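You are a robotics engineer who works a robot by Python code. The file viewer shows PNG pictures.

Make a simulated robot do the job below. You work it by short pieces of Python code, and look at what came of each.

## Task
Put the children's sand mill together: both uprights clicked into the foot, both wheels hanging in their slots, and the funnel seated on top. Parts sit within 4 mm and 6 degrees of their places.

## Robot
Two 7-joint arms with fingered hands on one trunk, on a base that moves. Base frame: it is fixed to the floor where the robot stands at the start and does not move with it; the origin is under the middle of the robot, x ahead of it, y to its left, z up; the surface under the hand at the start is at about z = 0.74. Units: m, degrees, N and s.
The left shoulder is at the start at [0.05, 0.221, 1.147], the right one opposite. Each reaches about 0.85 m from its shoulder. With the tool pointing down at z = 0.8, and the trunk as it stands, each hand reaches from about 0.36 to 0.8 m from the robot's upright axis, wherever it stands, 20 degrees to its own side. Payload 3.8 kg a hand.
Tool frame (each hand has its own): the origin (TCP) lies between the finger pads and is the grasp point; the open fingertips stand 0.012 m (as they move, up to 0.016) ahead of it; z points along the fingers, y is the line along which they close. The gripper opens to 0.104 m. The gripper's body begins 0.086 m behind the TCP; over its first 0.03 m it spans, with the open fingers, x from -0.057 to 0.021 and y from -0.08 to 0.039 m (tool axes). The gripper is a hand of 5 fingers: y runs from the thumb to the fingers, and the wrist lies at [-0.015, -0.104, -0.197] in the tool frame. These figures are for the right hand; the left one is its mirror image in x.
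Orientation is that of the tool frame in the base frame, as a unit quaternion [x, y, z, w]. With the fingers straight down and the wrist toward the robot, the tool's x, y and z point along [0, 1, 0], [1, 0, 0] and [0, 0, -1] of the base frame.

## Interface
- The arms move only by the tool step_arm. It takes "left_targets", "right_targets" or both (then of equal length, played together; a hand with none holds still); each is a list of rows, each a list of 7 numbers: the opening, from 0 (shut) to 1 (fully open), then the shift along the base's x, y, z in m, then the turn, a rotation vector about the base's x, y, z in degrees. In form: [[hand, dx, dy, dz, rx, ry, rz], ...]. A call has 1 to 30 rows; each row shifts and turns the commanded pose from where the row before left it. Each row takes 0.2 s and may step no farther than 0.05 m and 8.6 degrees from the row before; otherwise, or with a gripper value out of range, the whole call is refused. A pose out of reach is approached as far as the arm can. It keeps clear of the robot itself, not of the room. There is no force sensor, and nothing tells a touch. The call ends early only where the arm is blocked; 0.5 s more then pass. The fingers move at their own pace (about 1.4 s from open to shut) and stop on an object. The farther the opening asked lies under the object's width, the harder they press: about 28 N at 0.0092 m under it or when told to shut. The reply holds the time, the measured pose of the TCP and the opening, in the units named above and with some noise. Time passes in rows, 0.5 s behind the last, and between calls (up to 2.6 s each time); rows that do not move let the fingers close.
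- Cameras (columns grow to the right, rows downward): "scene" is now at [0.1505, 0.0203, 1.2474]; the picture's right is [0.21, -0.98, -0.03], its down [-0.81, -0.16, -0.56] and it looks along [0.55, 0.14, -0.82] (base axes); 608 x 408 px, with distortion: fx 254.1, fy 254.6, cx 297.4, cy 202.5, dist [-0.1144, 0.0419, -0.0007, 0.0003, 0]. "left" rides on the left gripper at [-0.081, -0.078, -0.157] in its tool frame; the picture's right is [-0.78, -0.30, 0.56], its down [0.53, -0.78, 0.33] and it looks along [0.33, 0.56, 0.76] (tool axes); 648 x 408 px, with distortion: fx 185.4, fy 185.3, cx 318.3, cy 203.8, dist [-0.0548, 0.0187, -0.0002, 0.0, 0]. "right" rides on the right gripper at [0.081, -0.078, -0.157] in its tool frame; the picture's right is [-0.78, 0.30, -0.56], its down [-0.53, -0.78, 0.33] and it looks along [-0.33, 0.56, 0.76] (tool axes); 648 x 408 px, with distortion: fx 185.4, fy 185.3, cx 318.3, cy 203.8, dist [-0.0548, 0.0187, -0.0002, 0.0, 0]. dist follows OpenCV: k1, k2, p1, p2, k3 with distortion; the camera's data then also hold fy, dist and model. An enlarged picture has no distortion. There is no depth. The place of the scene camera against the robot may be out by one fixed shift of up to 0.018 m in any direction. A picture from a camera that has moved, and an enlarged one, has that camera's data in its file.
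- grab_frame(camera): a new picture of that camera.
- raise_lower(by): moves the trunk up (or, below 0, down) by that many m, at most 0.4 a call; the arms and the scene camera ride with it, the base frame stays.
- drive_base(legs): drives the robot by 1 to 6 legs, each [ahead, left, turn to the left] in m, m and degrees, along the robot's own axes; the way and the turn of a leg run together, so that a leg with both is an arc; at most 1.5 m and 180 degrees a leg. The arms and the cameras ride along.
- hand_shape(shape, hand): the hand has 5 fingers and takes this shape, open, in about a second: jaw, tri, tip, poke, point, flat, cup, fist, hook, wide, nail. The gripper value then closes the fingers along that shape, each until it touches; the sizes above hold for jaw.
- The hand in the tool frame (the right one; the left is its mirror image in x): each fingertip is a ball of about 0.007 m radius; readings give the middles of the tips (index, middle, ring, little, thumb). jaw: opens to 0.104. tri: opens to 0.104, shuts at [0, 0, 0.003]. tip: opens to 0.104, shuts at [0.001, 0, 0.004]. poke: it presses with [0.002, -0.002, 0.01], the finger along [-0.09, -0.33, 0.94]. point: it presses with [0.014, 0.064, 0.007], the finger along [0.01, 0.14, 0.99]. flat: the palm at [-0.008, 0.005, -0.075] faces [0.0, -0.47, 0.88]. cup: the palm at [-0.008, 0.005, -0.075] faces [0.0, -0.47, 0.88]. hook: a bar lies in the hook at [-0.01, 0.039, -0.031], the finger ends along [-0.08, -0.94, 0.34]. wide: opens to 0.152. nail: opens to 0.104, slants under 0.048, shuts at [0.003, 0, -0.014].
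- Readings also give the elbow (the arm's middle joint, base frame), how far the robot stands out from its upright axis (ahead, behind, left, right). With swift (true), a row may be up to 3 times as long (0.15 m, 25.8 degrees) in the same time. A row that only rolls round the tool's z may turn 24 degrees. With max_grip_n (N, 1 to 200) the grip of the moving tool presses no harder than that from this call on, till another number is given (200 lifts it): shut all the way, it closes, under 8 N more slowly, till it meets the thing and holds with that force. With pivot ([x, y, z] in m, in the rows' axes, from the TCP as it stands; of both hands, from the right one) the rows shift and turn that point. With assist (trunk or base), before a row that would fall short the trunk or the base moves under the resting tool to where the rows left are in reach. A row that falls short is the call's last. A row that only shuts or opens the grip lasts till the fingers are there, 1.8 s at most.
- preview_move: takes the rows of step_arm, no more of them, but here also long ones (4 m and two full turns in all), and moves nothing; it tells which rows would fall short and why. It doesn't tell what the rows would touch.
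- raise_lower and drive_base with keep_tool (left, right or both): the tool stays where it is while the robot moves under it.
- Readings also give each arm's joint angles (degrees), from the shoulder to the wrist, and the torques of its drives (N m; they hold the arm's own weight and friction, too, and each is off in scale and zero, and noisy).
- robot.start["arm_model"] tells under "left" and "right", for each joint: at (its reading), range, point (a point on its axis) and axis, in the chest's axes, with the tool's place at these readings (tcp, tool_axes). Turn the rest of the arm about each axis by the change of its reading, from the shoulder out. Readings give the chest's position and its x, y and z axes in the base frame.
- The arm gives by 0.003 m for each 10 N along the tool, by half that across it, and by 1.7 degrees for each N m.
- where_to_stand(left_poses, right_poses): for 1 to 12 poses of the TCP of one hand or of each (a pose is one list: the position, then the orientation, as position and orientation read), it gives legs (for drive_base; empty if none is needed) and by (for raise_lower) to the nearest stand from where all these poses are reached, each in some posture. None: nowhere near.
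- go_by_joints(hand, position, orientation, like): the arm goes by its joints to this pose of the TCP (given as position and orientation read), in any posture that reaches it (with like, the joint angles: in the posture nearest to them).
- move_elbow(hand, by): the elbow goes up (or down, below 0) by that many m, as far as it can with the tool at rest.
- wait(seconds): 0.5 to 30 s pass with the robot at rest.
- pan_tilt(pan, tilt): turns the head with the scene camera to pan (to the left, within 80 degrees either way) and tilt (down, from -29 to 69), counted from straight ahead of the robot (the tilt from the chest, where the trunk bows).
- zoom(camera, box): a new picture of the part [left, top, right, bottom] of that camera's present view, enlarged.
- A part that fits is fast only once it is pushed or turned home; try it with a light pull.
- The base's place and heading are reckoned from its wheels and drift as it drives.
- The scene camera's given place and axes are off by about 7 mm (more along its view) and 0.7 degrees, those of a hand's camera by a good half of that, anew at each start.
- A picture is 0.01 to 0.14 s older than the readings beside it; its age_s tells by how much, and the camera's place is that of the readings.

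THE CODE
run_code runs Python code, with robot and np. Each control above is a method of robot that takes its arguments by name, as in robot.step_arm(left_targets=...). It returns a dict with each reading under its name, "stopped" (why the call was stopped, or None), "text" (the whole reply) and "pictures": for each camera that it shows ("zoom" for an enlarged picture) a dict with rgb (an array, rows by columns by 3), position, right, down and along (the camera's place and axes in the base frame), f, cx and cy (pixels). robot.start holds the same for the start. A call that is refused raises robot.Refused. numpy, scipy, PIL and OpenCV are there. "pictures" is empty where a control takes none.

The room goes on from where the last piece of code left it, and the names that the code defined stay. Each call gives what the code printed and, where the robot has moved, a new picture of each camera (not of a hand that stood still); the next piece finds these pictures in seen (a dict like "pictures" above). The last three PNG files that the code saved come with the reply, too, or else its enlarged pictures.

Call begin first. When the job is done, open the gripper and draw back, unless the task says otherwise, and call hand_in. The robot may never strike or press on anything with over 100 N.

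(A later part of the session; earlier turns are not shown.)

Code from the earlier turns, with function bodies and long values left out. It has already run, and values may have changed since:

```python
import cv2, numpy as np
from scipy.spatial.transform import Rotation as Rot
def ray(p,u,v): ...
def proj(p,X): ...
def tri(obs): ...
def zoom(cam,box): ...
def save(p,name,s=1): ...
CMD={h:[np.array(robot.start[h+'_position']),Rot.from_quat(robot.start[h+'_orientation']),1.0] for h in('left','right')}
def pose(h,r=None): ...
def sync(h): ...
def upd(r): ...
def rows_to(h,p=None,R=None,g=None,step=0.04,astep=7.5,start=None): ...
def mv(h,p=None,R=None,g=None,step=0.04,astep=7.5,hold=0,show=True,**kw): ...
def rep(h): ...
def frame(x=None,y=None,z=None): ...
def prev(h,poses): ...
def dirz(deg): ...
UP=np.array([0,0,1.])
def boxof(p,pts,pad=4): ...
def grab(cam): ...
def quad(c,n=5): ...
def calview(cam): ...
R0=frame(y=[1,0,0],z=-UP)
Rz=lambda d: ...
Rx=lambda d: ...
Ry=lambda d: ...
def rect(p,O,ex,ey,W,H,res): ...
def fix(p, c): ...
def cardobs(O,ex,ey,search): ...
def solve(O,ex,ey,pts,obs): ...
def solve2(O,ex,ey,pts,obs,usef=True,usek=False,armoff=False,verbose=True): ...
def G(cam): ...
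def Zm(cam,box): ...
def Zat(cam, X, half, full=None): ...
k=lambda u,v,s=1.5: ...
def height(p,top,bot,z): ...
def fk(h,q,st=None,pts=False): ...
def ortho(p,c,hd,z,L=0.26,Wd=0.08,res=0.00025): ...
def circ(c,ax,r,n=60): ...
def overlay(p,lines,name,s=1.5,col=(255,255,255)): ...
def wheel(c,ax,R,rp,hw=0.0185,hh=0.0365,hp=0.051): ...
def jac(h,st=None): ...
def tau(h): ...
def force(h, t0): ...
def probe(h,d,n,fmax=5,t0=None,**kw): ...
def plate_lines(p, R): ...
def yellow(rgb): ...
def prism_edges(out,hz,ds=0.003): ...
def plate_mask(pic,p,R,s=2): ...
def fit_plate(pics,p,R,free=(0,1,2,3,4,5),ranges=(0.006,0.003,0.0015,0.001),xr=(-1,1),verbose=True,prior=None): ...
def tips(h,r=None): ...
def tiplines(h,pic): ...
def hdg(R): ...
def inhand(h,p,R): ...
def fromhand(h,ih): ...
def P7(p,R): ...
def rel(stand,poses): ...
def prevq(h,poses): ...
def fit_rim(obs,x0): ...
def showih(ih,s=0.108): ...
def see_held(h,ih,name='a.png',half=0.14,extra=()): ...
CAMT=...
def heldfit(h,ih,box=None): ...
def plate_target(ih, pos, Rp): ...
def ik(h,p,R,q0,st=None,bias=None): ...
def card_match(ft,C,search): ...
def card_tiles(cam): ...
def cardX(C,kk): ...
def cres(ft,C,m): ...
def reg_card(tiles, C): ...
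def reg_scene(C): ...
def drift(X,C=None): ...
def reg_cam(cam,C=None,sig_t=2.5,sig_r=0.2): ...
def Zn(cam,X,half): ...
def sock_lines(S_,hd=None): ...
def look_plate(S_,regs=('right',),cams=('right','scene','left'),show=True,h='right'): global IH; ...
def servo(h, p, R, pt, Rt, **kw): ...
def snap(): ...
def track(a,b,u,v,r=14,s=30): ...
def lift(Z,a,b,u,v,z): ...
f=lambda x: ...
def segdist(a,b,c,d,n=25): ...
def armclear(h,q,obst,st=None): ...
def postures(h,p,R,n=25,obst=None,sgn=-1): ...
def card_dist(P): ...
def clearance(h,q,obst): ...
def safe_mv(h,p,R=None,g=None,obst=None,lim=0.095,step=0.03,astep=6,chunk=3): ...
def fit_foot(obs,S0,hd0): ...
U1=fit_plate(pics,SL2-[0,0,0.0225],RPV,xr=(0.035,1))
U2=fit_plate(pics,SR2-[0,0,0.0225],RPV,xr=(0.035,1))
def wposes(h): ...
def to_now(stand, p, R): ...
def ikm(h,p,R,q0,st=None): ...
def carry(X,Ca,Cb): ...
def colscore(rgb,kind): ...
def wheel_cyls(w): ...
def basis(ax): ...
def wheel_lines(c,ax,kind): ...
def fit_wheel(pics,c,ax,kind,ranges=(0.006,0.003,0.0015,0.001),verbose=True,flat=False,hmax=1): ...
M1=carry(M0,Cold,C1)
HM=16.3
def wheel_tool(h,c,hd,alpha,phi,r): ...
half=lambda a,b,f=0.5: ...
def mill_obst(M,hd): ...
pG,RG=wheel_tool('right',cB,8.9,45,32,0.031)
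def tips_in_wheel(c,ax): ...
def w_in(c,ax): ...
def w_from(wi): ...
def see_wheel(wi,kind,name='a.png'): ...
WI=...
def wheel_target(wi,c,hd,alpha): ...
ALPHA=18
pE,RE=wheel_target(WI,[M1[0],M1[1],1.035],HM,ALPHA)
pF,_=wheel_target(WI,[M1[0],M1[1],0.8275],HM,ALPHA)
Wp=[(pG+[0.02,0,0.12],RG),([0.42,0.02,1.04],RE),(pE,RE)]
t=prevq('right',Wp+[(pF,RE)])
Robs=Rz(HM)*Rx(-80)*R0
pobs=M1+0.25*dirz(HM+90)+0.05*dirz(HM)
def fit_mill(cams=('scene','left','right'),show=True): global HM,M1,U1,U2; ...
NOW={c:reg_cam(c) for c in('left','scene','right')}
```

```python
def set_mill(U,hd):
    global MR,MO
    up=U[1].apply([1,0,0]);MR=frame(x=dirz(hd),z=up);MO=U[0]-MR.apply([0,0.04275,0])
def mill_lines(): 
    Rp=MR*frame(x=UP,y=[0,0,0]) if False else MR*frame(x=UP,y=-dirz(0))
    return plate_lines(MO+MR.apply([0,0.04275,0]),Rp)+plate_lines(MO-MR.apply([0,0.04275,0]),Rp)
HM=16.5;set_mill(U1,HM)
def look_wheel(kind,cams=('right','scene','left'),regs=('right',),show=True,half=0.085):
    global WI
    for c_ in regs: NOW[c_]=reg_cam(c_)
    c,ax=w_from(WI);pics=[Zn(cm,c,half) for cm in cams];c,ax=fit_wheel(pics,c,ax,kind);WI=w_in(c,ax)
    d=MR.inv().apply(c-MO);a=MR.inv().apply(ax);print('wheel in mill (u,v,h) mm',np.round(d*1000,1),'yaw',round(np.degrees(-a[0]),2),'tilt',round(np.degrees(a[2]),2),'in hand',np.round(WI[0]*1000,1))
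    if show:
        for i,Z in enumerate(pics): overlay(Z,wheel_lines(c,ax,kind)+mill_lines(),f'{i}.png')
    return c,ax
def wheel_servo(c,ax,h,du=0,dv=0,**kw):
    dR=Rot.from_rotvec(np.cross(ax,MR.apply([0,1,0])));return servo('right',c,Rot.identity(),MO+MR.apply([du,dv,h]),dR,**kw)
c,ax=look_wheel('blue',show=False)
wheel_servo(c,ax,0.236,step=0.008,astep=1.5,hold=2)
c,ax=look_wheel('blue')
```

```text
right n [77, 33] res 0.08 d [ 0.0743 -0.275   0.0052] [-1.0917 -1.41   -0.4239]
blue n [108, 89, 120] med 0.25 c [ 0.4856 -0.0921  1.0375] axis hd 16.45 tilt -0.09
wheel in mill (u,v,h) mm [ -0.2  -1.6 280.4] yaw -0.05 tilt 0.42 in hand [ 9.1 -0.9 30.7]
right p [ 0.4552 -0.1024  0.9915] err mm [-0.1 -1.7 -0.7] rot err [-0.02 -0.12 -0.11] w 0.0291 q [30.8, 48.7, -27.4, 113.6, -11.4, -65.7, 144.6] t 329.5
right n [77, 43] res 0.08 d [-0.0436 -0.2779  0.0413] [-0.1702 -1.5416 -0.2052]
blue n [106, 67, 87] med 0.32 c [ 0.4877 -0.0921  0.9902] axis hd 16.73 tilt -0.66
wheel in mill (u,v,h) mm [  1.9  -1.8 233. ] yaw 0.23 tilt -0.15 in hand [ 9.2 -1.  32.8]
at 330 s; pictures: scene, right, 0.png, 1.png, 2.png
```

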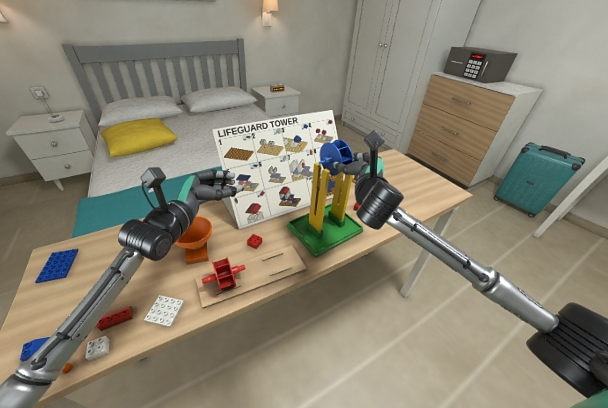

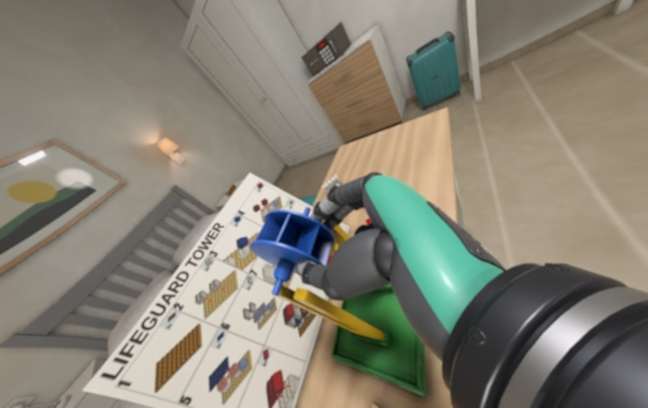

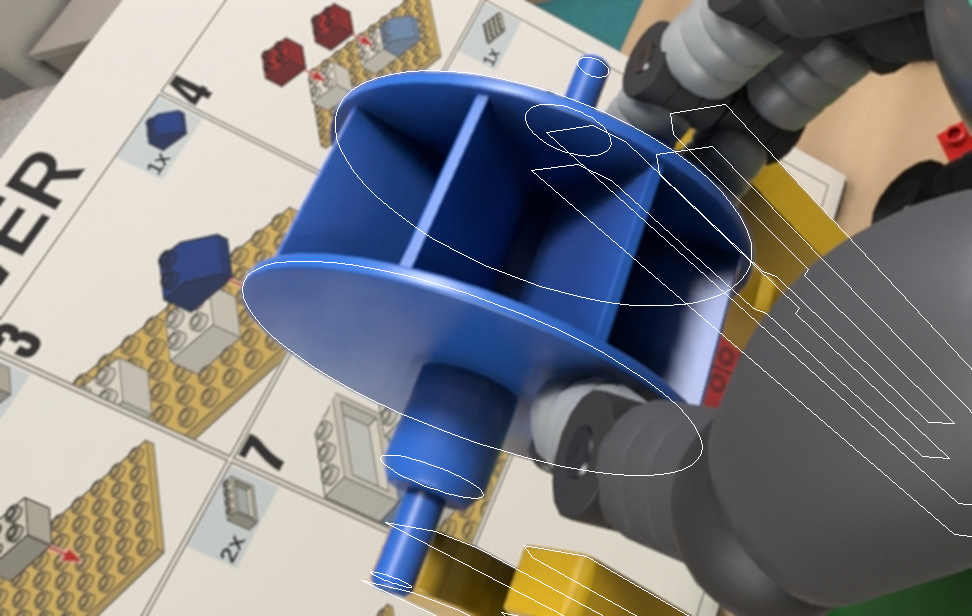

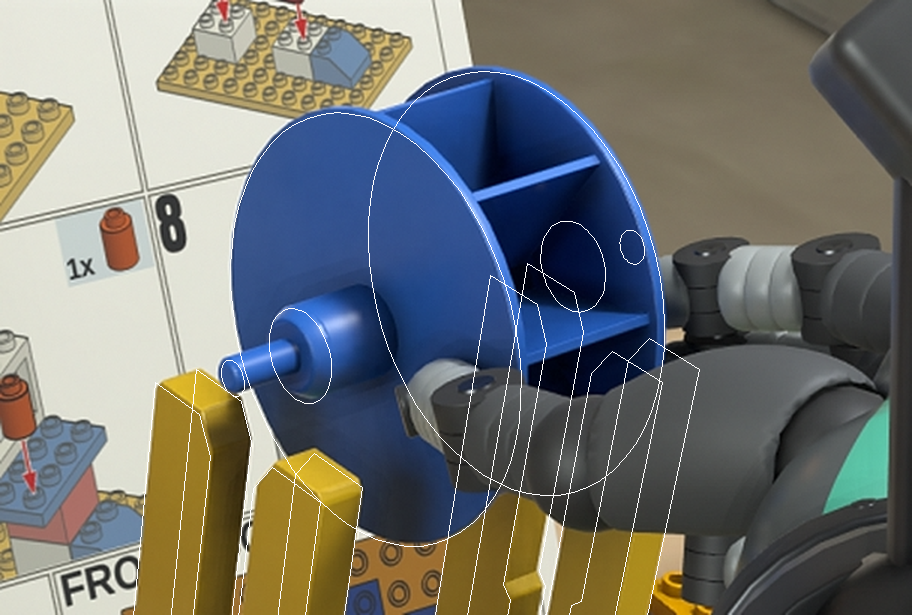

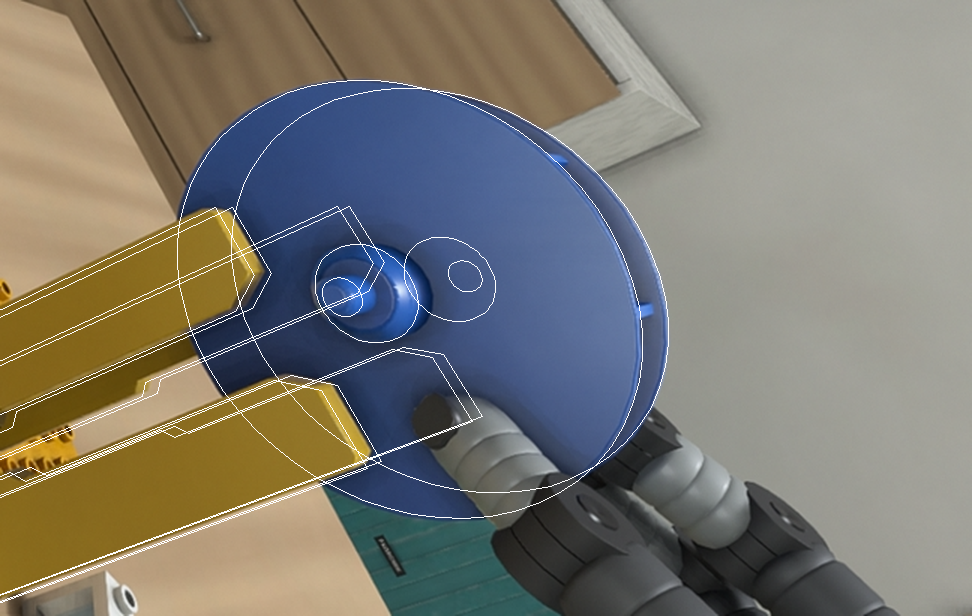

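```python
wheel_servo(c,ax,0.231,step=0.004,astep=1.5,hold=2)
c,ax=look_wheel('blue',show=False)
Xh=MO+MR.apply([0,0.04,0.222])
for i,cm in enumerate(('right','scene')): overlay(Zn(cm,Xh,0.04),wheel_lines(c,ax,'blue')+mill_lines(),f'{i}.png')
```

```text
right p [ 0.4527 -0.1003  0.9883] err mm [-0.2 -1.  -1.9] rot err [ 0.09 -0.13  0.16] w 0.0291 q [30.3, 48.6, -27.4, 114.1, -11.8, -66.0, 144.8] t 330.2
right n [78, 45] res 0.08 d [-0.0152 -0.3178  0.0063] [ 0.1079 -1.8882 -0.3186]
blue n [104, 80, 90] med 0.33 c [ 0.485  -0.0902  0.9886] axis hd 16.62 tilt -0.71
wheel in mill (u,v,h) mm [ -0.2   0.8 231.4] yaw 0.12 tilt -0.2 in hand [10.6 -0.8 32.1]
at 330 s; pictures: scene, 0.png, 1.png
```

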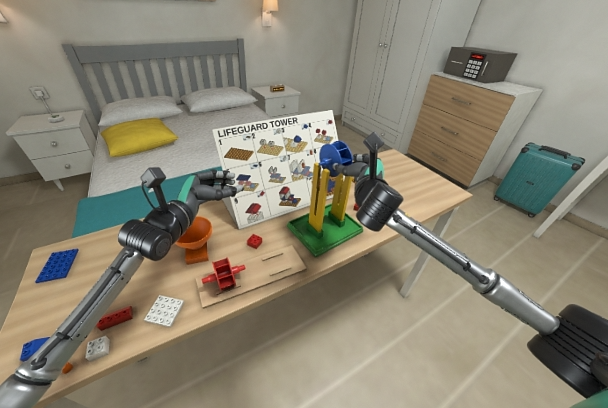

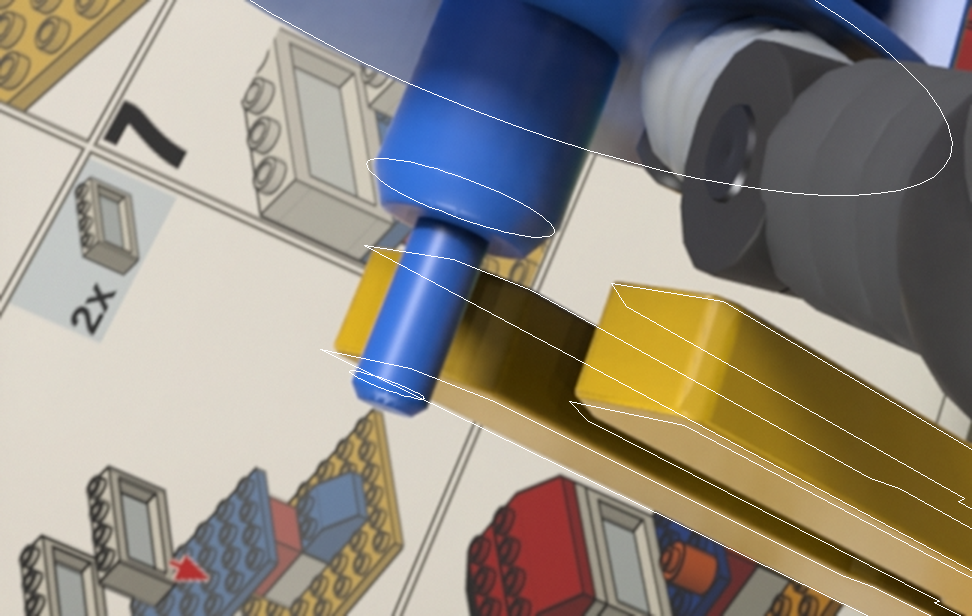

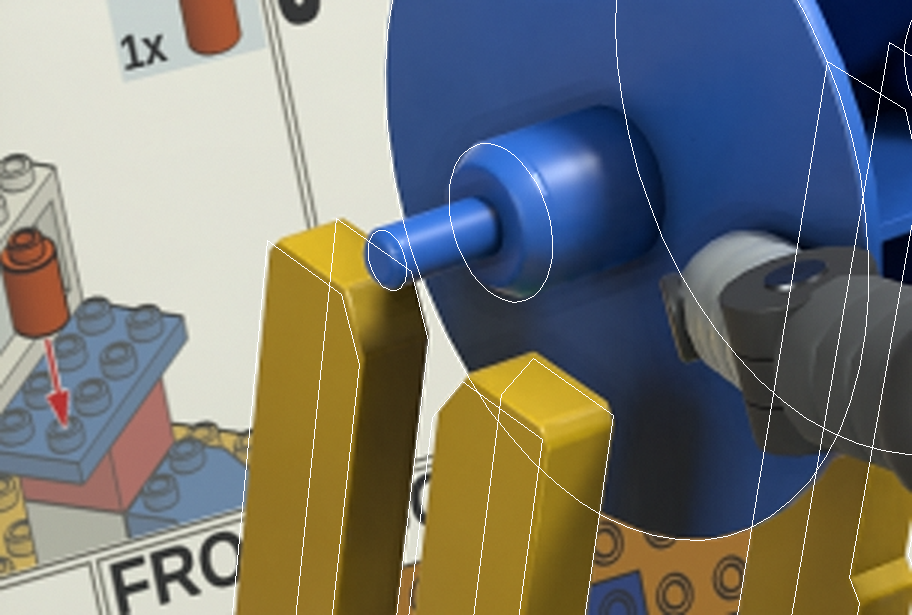

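```python
dn=-MR.apply([0,0,1.])
mv('right',CMD['right'][0]+MR.apply([0,-0.0006,-0.002]),show=False)
t0=probe('right',dn*0.004,7,3)
c,ax=look_wheel('blue')
```

```text
cmd [ 0.4531 -0.0999  0.9842] err [ 0.6 -1.5 -2.2] rot [-0.2 -0.1  0.1] F [0. 0. 0.] w 0.0291
cmd [ 0.4531 -0.1     0.9802] err [ 1.1 -2.8 -1.1] rot [-0.2 -0.3  0.1] F [-0.1 -0.3 -0.1] w 0.0291
cmd [ 0.4531 -0.1     0.9762] err [ 2.  -2.  -1.7] rot [-0.2 -0.3  0.1] F [-1.7 -0.3  0.3] w 0.0293
cmd [ 0.4531 -0.1001  0.9722] err [ 0.9 -0.3 -2. ] rot [-0.1 -0.1  0.2] F [-1.6  0.2  0.5] w 0.0292
cmd [ 0.4531 -0.1001  0.9682] err [-0.5 -0.9 -0.8] rot [-0.1 -0.2  0.2] F [-1.4  0.3  0.6] w 0.0283
cmd [ 0.4531 -0.1001  0.9642] err [-0.1 -0.9 -2. ] rot [-0.1 -0.2  0.2] F [-0.5  0.7 -0.1] w 0.028
cmd [ 0.4531 -0.1002  0.9602] err [-0.2 -1.6 -1.5] rot [-0.1 -0.2  0.2] F [-2.2 -0.3  0.7] w 0.028
right n [76, 47] res 0.08 d [-0.0172 -0.3605  0.0909] [ 0.2441 -0.726  -0.2863]
blue n [60, 72, 83] med 0.25 c [ 0.4849 -0.0904  0.9573] axis hd 17.96 tilt -1.24
wheel in mill (u,v,h) mm [ -0.3   0.9 200.2] yaw 1.46 tilt -0.73 in hand [ 9.1 -2.2 32.7]
at 336 s; pictures: scene, right, 0.png, 1.png, 2.png
```

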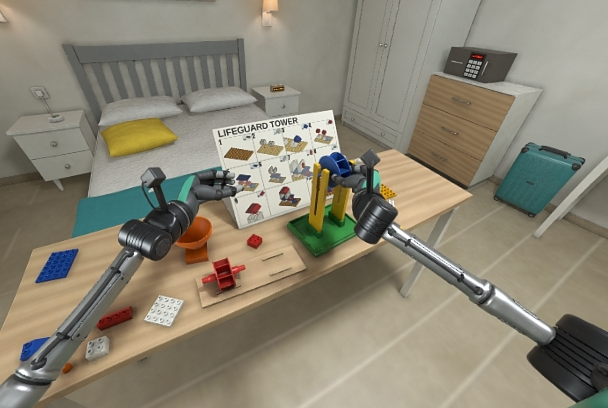

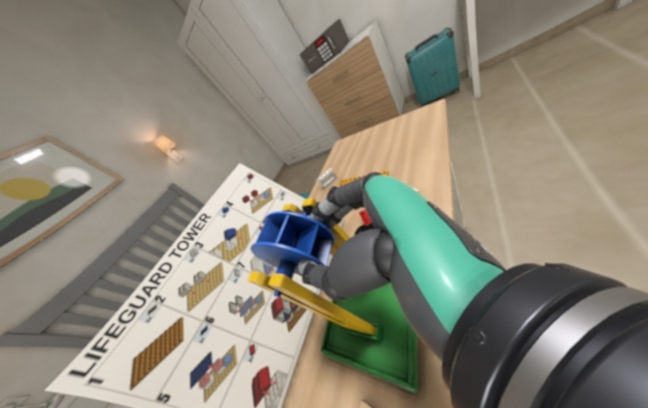

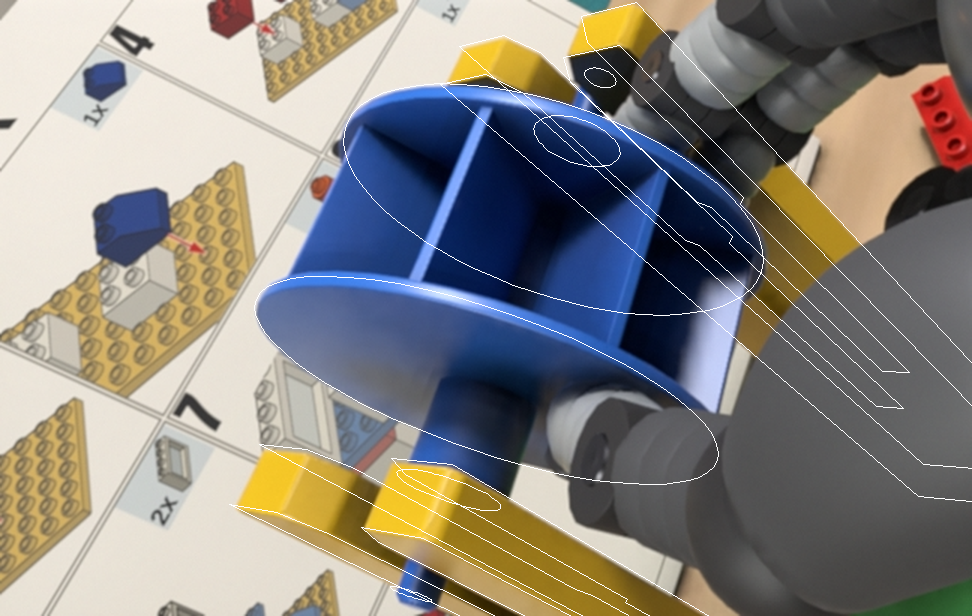

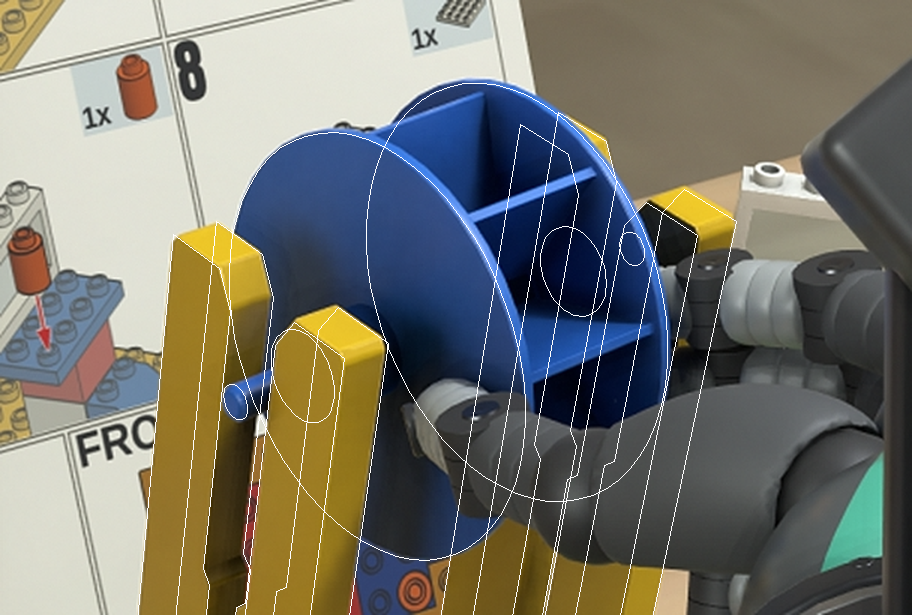

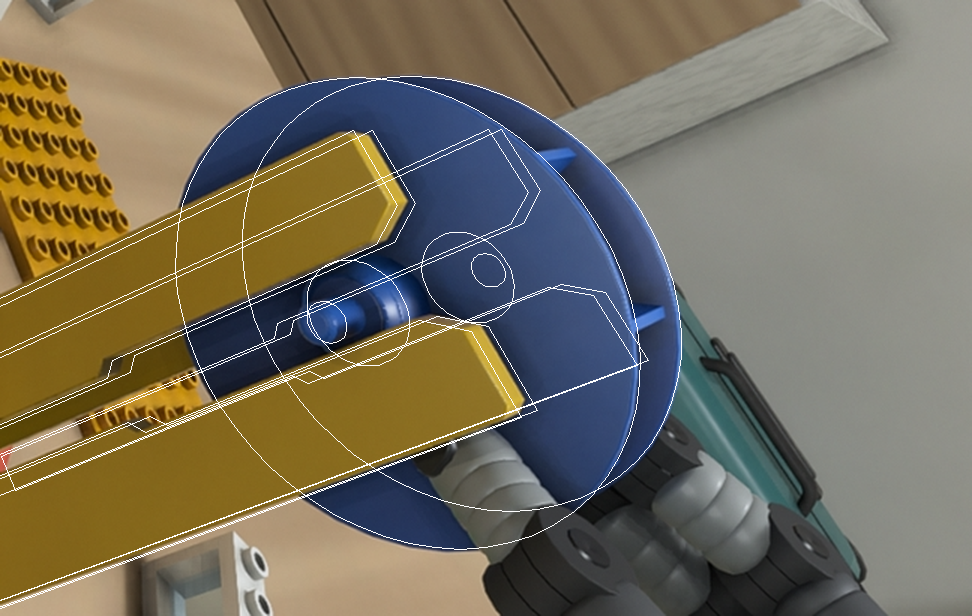

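```python
wheel_servo(c,ax,0.195,dv=0.0005,step=0.004,astep=1)
t0=probe('right',dn*0.005,6,3)
c,ax=look_wheel('blue',show=False)
for i,cm in enumerate(('right','scene','left')): overlay(Zn(cm,c+MR.apply([-0.015,0,0]),0.075),mill_lines(),f'{i}.png')
```

```text
right p [ 0.4521 -0.0986  0.9543] err mm [-1.2  1.1 -0.7] rot err [-0.13  0.04  0.29] w 0.0282 q [27.5, 45.9, -28.1, 111.4, -16.8, -64.7, 147.8] t 336.6
cmd [ 0.4533 -0.0998  0.95  ] err [-1.   0.7 -1.3] rot [-0.1  0.   0.3] F [0. 0. 0.] w 0.0282
cmd [ 0.4533 -0.0998  0.945 ] err [-0.7  0.4 -0.6] rot [-0.1 -0.1  0.3] F [ 0.9  0.  -0.8] w 0.0282
cmd [ 0.4533 -0.0998  0.94  ] err [-0.9 -0.5 -1.8] rot [-0.1  0.   0.3] F [ 0.7 -0.2 -0.2] w 0.0287
cmd [ 0.4534 -0.0999  0.935 ] err [-1.8  0.5 -0.2] rot [-0.3  0.   0.2] F [ 1.5  0.  -0.7] w 0.0286
cmd [ 0.4534 -0.0999  0.93  ] err [-0.3  0.6 -1.5] rot [-0.2  0.   0.1] F [ 3.  -0.  -0.7] w 0.0286
cmd [ 0.4534 -0.1     0.925 ] err [-0.6  0.7 -1.2] rot [-0.2  0.   0.1] F [-0.8 -0.1 -0.2] w 0.0283
right n [76, 47] res 0.09 d [-0.0304 -0.2929 -0.0242] [ 0.1397 -1.7022  0.7448]
blue n [53, 69, 66] med 0.3 c [ 0.4859 -0.0908  0.9213] axis hd 15.95 tilt -0.19
wheel in mill (u,v,h) mm [  0.6   0.6 164.2] yaw -0.55 tilt 0.32 in hand [ 8.3  0.1 33.3]
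at 340 s; pictures: scene, right, 0.png, 1.png, 2.png
```

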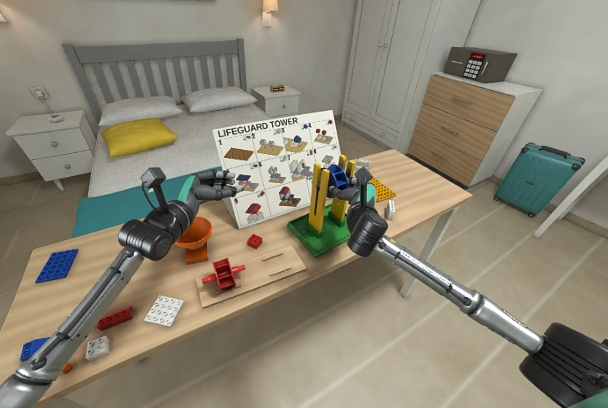

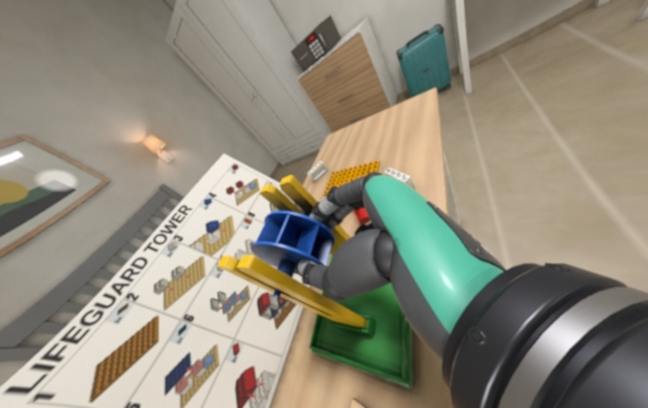

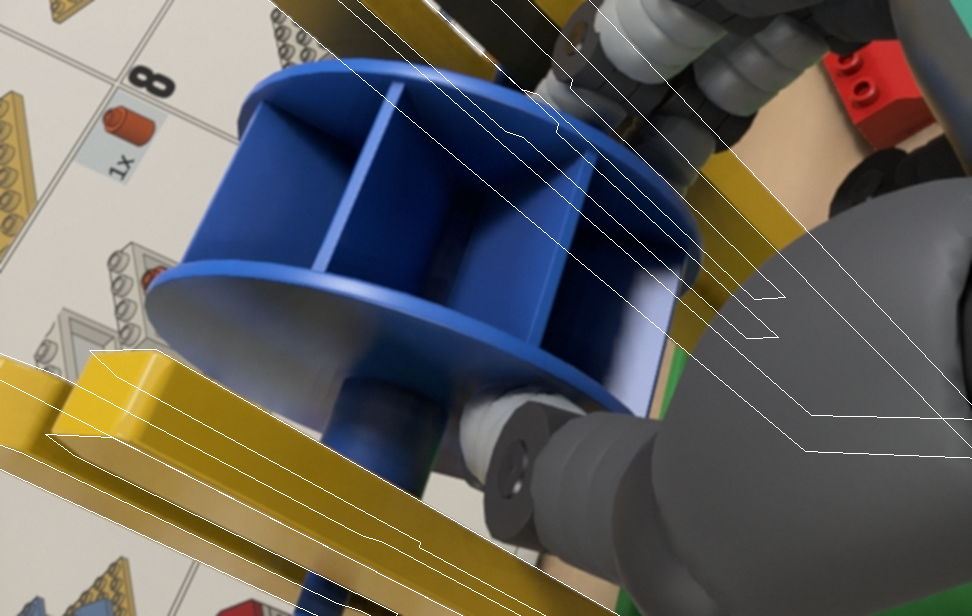

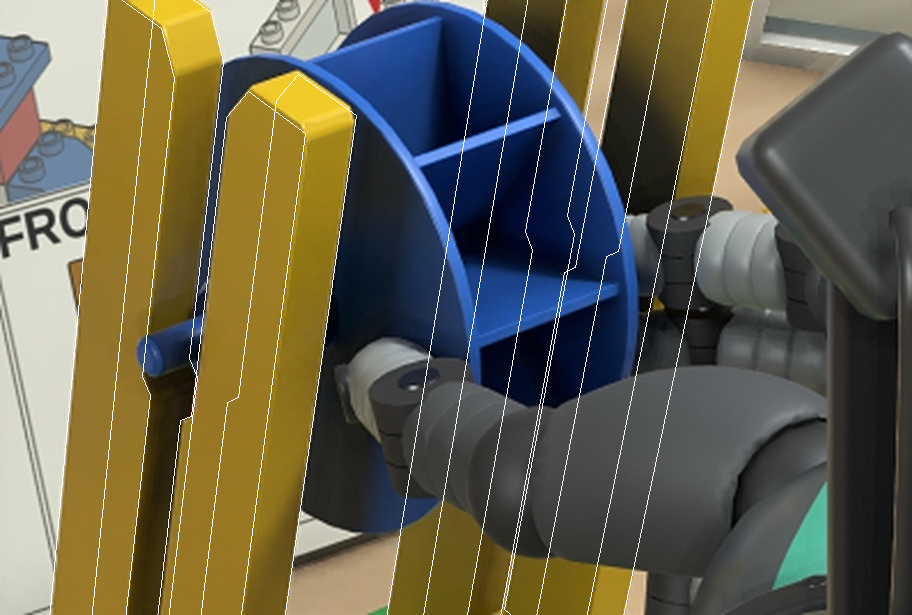

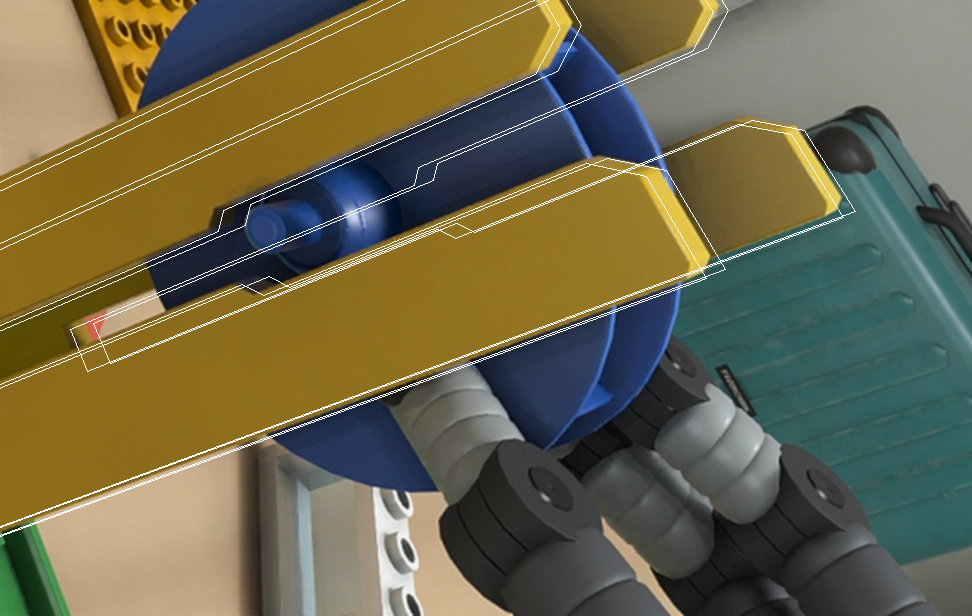

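```python
wheel_servo(c,ax,0.162,du=-0.0002,dv=0.0003,step=0.004,astep=1)
t0=probe('right',dn*0.003,5,2.5)
c,ax=look_wheel('blue',show=False)
if MR.inv().apply(c-MO)[2]<0.150:
    probe('right',dn*0.007,5,2.5,t0=t0)
    c,ax=look_wheel('blue')
```

```text
right p [ 0.4522 -0.1001  0.9222] err mm [-0.6  0.7 -0.6] rot err [-0.08 -0.16 -0.05] w 0.0283 q [25.0, 44.9, -29.4, 108.3, -21.4, -61.2, 151.7] t 340.9
cmd [ 0.4528 -0.1008  0.9198] err [ 0.   1.  -1.3] rot [-0.1 -0.2 -0.1] F [0. 0. 0.] w 0.0283
cmd [ 0.4528 -0.1008  0.9168] err [-1.   1.2 -0.4] rot [-0.1 -0.2 -0.1] F [ 1.  -0.4 -0.6] w 0.0283
cmd [ 0.4528 -0.1009  0.9138] err [-0.5  1.8 -0.4] rot [-0.  -0.2 -0.1] F [ 2.6 -0.4 -1. ] w 0.0282
cmd [ 0.4528 -0.1009  0.9108] err [-0.3  2.4 -0. ] rot [-0.1 -0.2 -0. ] F [ 2.7  0.6 -2.9] w 0.0278
right n [74, 48] res 0.09 d [-0.0248 -0.2923  0.0799] [-1.0484 -2.7864  1.2543]
blue n [55, 62, 61] med 0.3 c [ 0.4857 -0.0906  0.9121] axis hd 15.26 tilt 1.09
wheel in mill (u,v,h) mm [  0.4   0.9 155. ] yaw -1.24 tilt 1.6 in hand [11.7  0.9 32.1]
at 343 s; pictures: scene, right, 952_zoom.png, 954_zoom.png, 956_zoom.png
```

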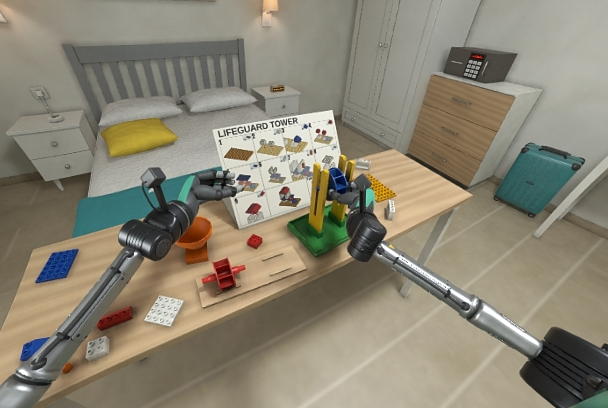

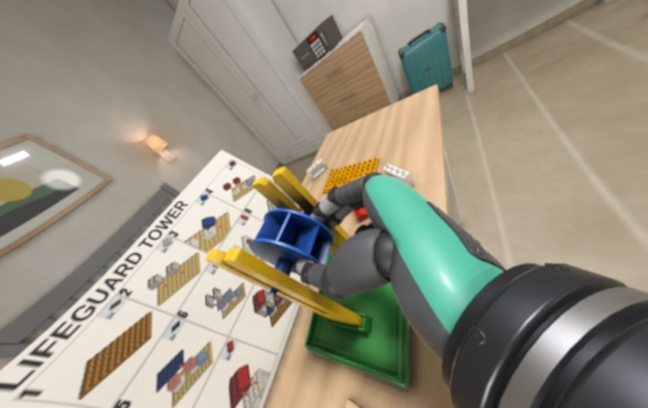

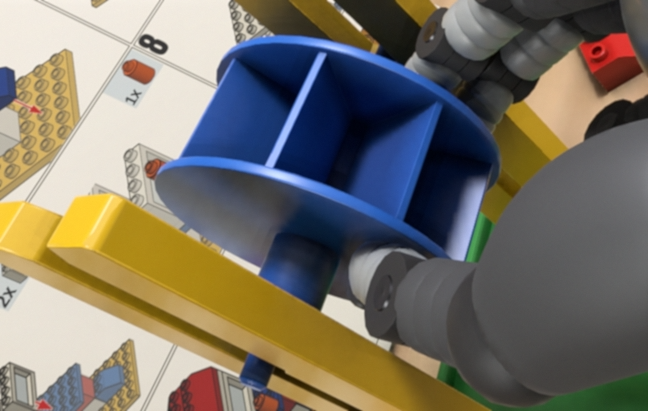

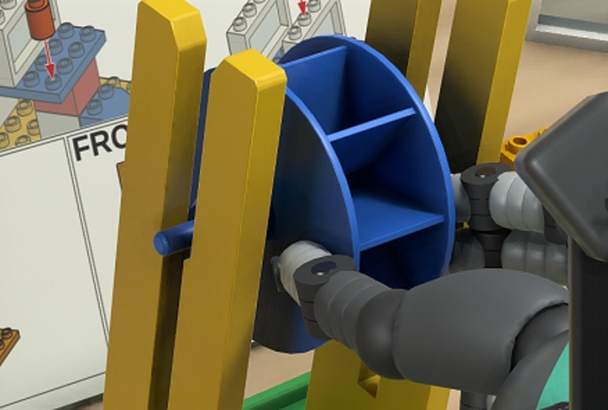

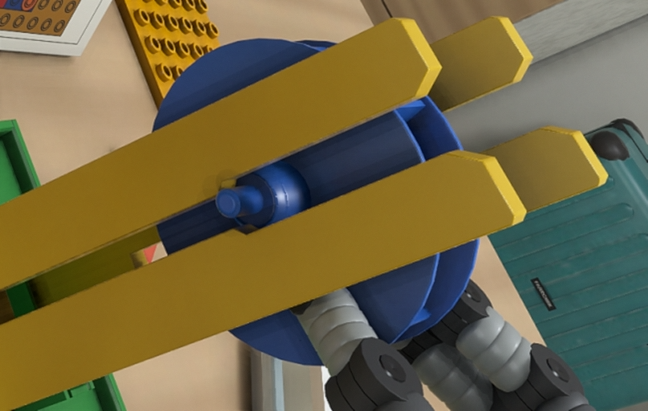

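```python
mv('right',CMD['right'][0]+MR.apply([-0.0013,0,0.004]),hold=1)
c,ax=look_wheel('blue',show=False)
wheel_servo(c,ax,0.159,du=-0.0004,dv=0.0003,step=0.004,astep=1,hold=1)
c,ax=look_wheel('blue',show=False)
overlay(Zn('left',c+MR.apply([0,0.045,0]),0.03),mill_lines()[:2],'a.png')
```

```text
right p [ 0.4509 -0.0995  0.9128] err mm [-0.6  1.7 -2. ] rot err [-0.11  0.09 -0.05] w 0.0276 q [24.8, 45.2, -30.5, 107.6, -22.4, -60.7, 153.4] t 343.7
right n [77, 49] res 0.09 d [-0.0337 -0.4019 -0.0102] [ 0.8041 -1.7885 -0.8477]
blue n [58, 62, 57] med 0.29 c [ 0.4842 -0.0916  0.9117] axis hd 14.96 tilt 1.56
wheel in mill (u,v,h) mm [ -1.3   0.3 154.5] yaw -1.54 tilt 2.07 in hand [ 9.6  0.9 32.9]
right p [ 0.4519 -0.1007  0.9184] err mm [-0.7  1.1 -0.8] rot err [-0.08  0.04  0.23] w 0.0276 q [24.8, 46.6, -30.4, 108.0, -22.5, -59.0, 152.3] t 344.7
right n [76, 50] res 0.1 d [ 0.0236 -0.0742  0.1234] [-0.4854 -2.007  -0.849 ]
blue n [49, 64, 62] med 0.33 c [ 0.4846 -0.092   0.9173] axis hd 16.51 tilt -0.55
wheel in mill (u,v,h) mm [ -1.   -0.2 160.2] yaw 0.01 tilt -0.04 in hand [ 9.4  1.  32.5]
at 345 s; pictures: scene, right, a.png
```

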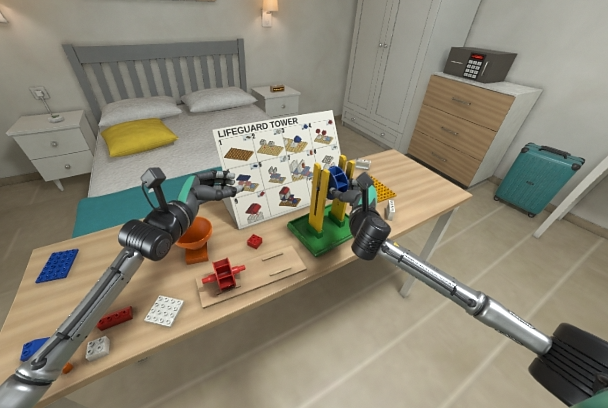

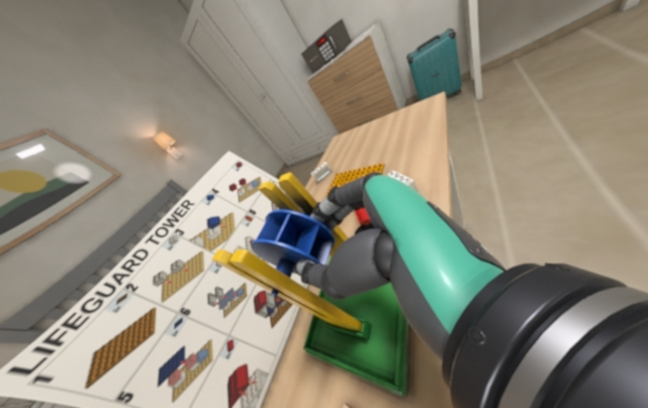

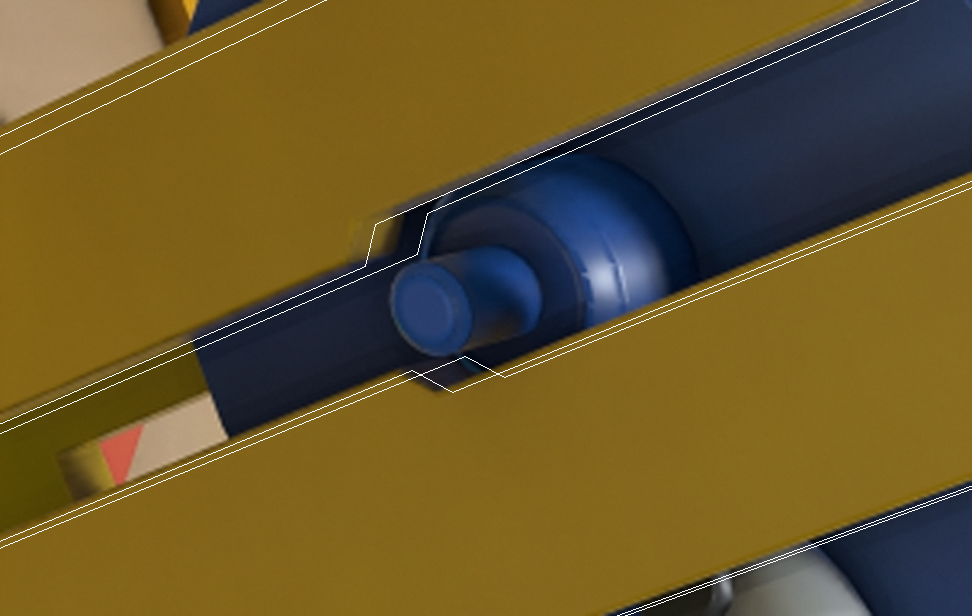

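```python
mv('right',CMD['right'][0]+MR.apply([0.0003,0,-0.001]),show=False)
t0=probe('right',dn*0.003,5,2.5)
c,ax=look_wheel('blue',show=False)
if MR.inv().apply(c-MO)[2]<0.150:
    probe('right',dn*0.007,5,2.5,t0=t0)
    c,ax=look_wheel('blue')
```

```text
cmd [ 0.4529 -0.1018  0.9152] err [ 0.1  0.1 -0.6] rot [-0.1  0.   0.1] F [0. 0. 0.] w 0.0276
cmd [ 0.4529 -0.1018  0.9122] err [-0.3  1.1  0.3] rot [-0.1 -0.1  0.1] F [ 0.3  0.1 -0.5] w 0.0276
cmd [ 0.4529 -0.1018  0.9092] err [-2.1  0.7 -1. ] rot [-0.1  0.   0.1] F [-1.1  0.   0.3] w 0.0276
cmd [ 0.4529 -0.1019  0.9062] err [-0.4  0.1 -0.6] rot [-0.1  0.   0.1] F [-2.2 -0.   0.4] w 0.0278
cmd [ 0.4529 -0.1019  0.9032] err [-1.9  0.8 -1.4] rot [-0.1  0.   0.2] F [-1.2  0.1  0.1] w 0.0278
right n [75, 51] res 0.09 d [-0.0382 -0.3387  0.0391] [-1.0088 -1.784  -0.8024]
blue n [50, 63, 60] med 0.37 c [ 0.4843 -0.0925  0.9013] axis hd 16.85 tilt -0.96
wheel in mill (u,v,h) mm [ -1.4  -0.4 144.2] yaw 0.35 tilt -0.45 in hand [10.2  1.3 32.9]
cmd [ 0.4529 -0.1019  0.8962] err [-1.6 -0.3 -1.4] rot [-0.   0.1  0.1] F [-3.4 -0.2  1. ] w 0.0278
cmd [ 0.453  -0.102   0.8892] err [-1.9  1.2 -0.3] rot [-0.   0.1  0.1] F [ 0.2  0.7 -0.1] w 0.0278
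cmd [ 0.453  -0.1021  0.8822] err [-3.   0.1 -2.1] rot [-0.1  0.   0.1] F [-2.4  0.7  0.2] w 0.0275
cmd [ 0.453  -0.1021  0.8752] err [-0.3  0.9 -2.2] rot [ 0.  -0.   0.1] F [-2.9  0.2  0.6] w 0.0276
cmd [ 0.453  -0.1022  0.8682] err [-0.2  0.6 -1.1] rot [-0.   0.1  0.1] F [-1.6  1.4  0.3] w 0.0276
right n [69, 48] res 0.09 d [-0.0985 -0.3379  0.0012] [-0.5244 -2.9607 -0.7506]
blue n [56, 51, 64] med 0.31 c [ 0.4843 -0.0925  0.866 ] axis hd 17.41 tilt -2.03
wheel in mill (u,v,h) mm [ -1.5  -0.2 108.8] yaw 0.91 tilt -1.52 in hand [ 9.1  0.3 31.5]
at 351 s; pictures: scene, right, 0.png, 1.png, 2.png
```

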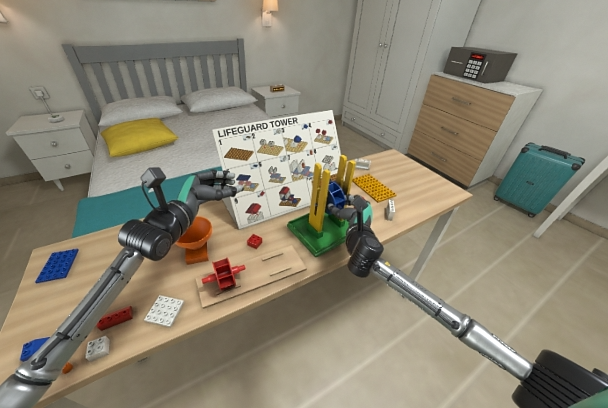

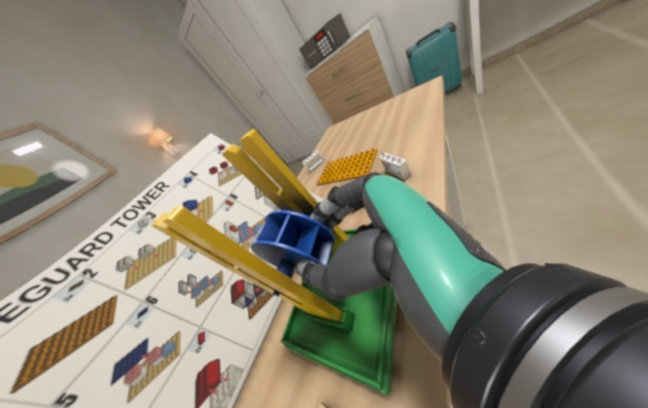

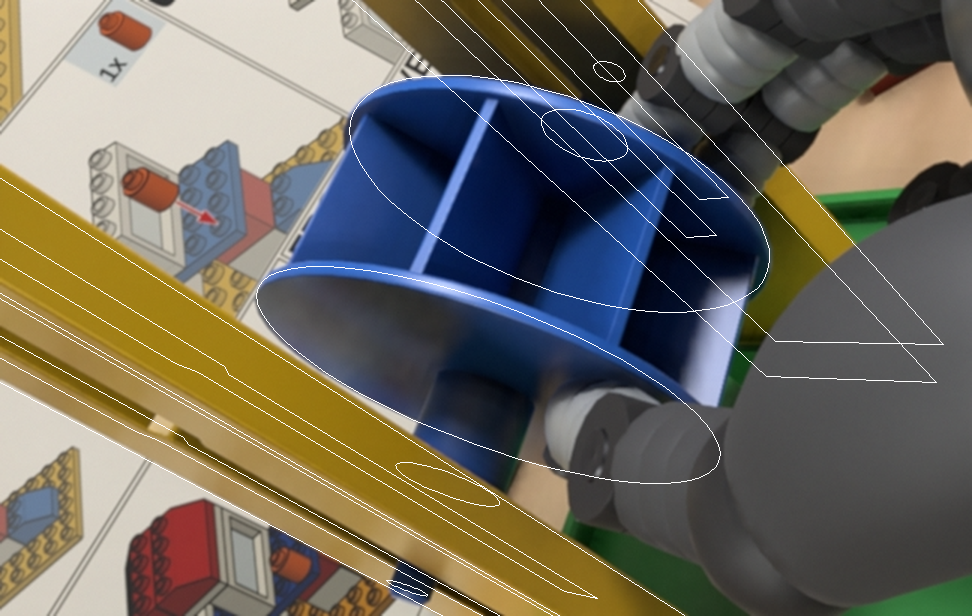

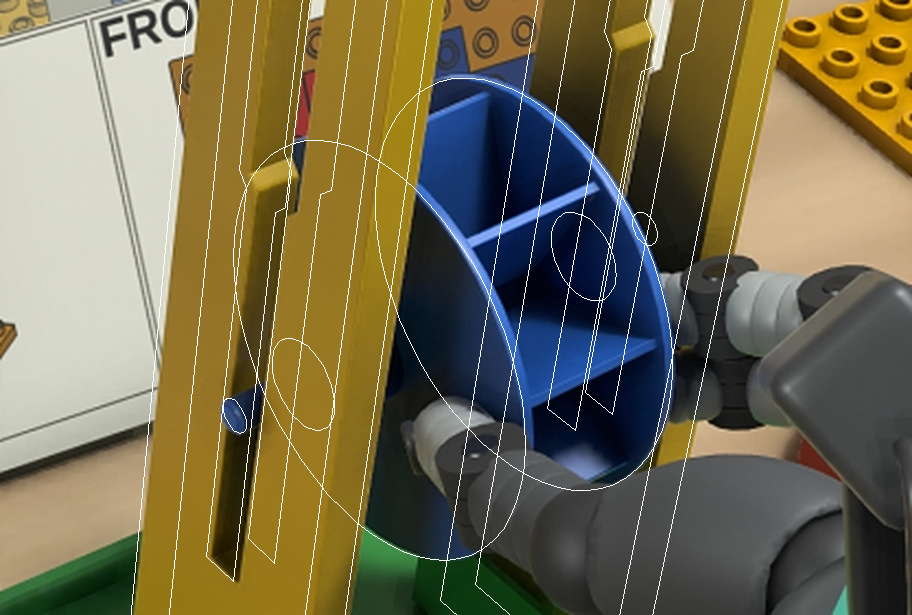

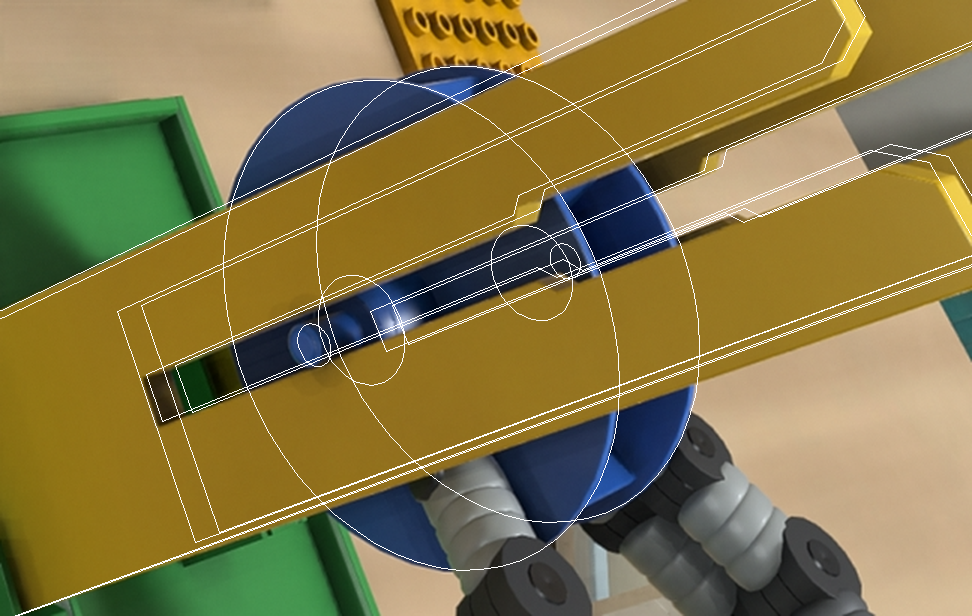

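```python
mv('right',CMD['right'][0]+MR.apply([0.0013,0,-0.002]),show=False)
probe('right',dn*0.007,4,2.5,t0=t0)
c,ax=look_wheel('blue',show=False)
probe('right',dn*0.002,5,1.5,t0=t0)
c,ax=look_wheel('blue')
```

```text
cmd [ 0.4543 -0.1019  0.8592] err [-0.4  0.4 -1.7] rot [-0.1  0.   0.1] F [-2.2  1.6  0.3] w 0.0276
cmd [ 0.4543 -0.102   0.8522] err [-0.8  1.1  0.1] rot [-0.1  0.   0.2] F [-4.   1.9  0.9] w 0.0276
cmd [ 0.4543 -0.102   0.8452] err [-0.8  0.4 -0.6] rot [-0.1 -0.   0.2] F [-3.8  2.3  0.6] w 0.0276
cmd [ 0.4543 -0.1021  0.8382] err [-1.1 -0.7 -1.5] rot [-0.1  0.   0.1] F [-5.1  2.3  1.3] w 0.0275
right n [73, 42] res 0.09 d [-0.0623 -0.232   0.019 ] [-0.6837 -3.677  -0.7357]
blue n [56, 56, 58] med 0.29 c [ 0.4866 -0.0933  0.8372] axis hd 17.44 tilt -2.24
wheel in mill (u,v,h) mm [ 0.6 -1.2 80. ] yaw 0.94 tilt -1.73 in hand [11.2  0.4 32.9]
cmd [ 0.4543 -0.1021  0.8362] err [-1.2  0.5 -0.8] rot [-0.1  0.   0.2] F [-5.1  2.5  1.5] w 0.0275
cmd [ 0.4543 -0.1021  0.8342] err [-1.2 -0.1 -2.6] rot [-0.1  0.   0.1] F [-4.5  2.6  1.4] w 0.0275
cmd [ 0.4543 -0.1021  0.8322] err [-0.5  0.  -1.2] rot [-0.1  0.   0.1] F [-4.3  2.8  0.9] w 0.0275
cmd [ 0.4543 -0.1021  0.8302] err [-0.   0.  -1.8] rot [-0.1  0.   0.1] F [-3.4  2.6  0.5] w 0.0275
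cmd [ 0.4543 -0.1022  0.8282] err [-1.7  0.9 -1.2] rot [-0.1 -0.1  0.1] F [-4.2  2.6  0.7] w 0.0275
right n [71, 42] res 0.09 d [-0.0177 -0.2448  0.0047] [-1.4748 -2.8458 -0.1171]
blue n [55, 62, 58] med 0.29 c [ 0.486  -0.0929  0.8283] axis hd 17.03 tilt -1.05
wheel in mill (u,v,h) mm [ 0.1 -0.6 71.1] yaw 0.53 tilt -0.54 in hand [11.8  1.5 32.4]
at 357 s; pictures: scene, right, 0.png, 1.png, 2.png
```

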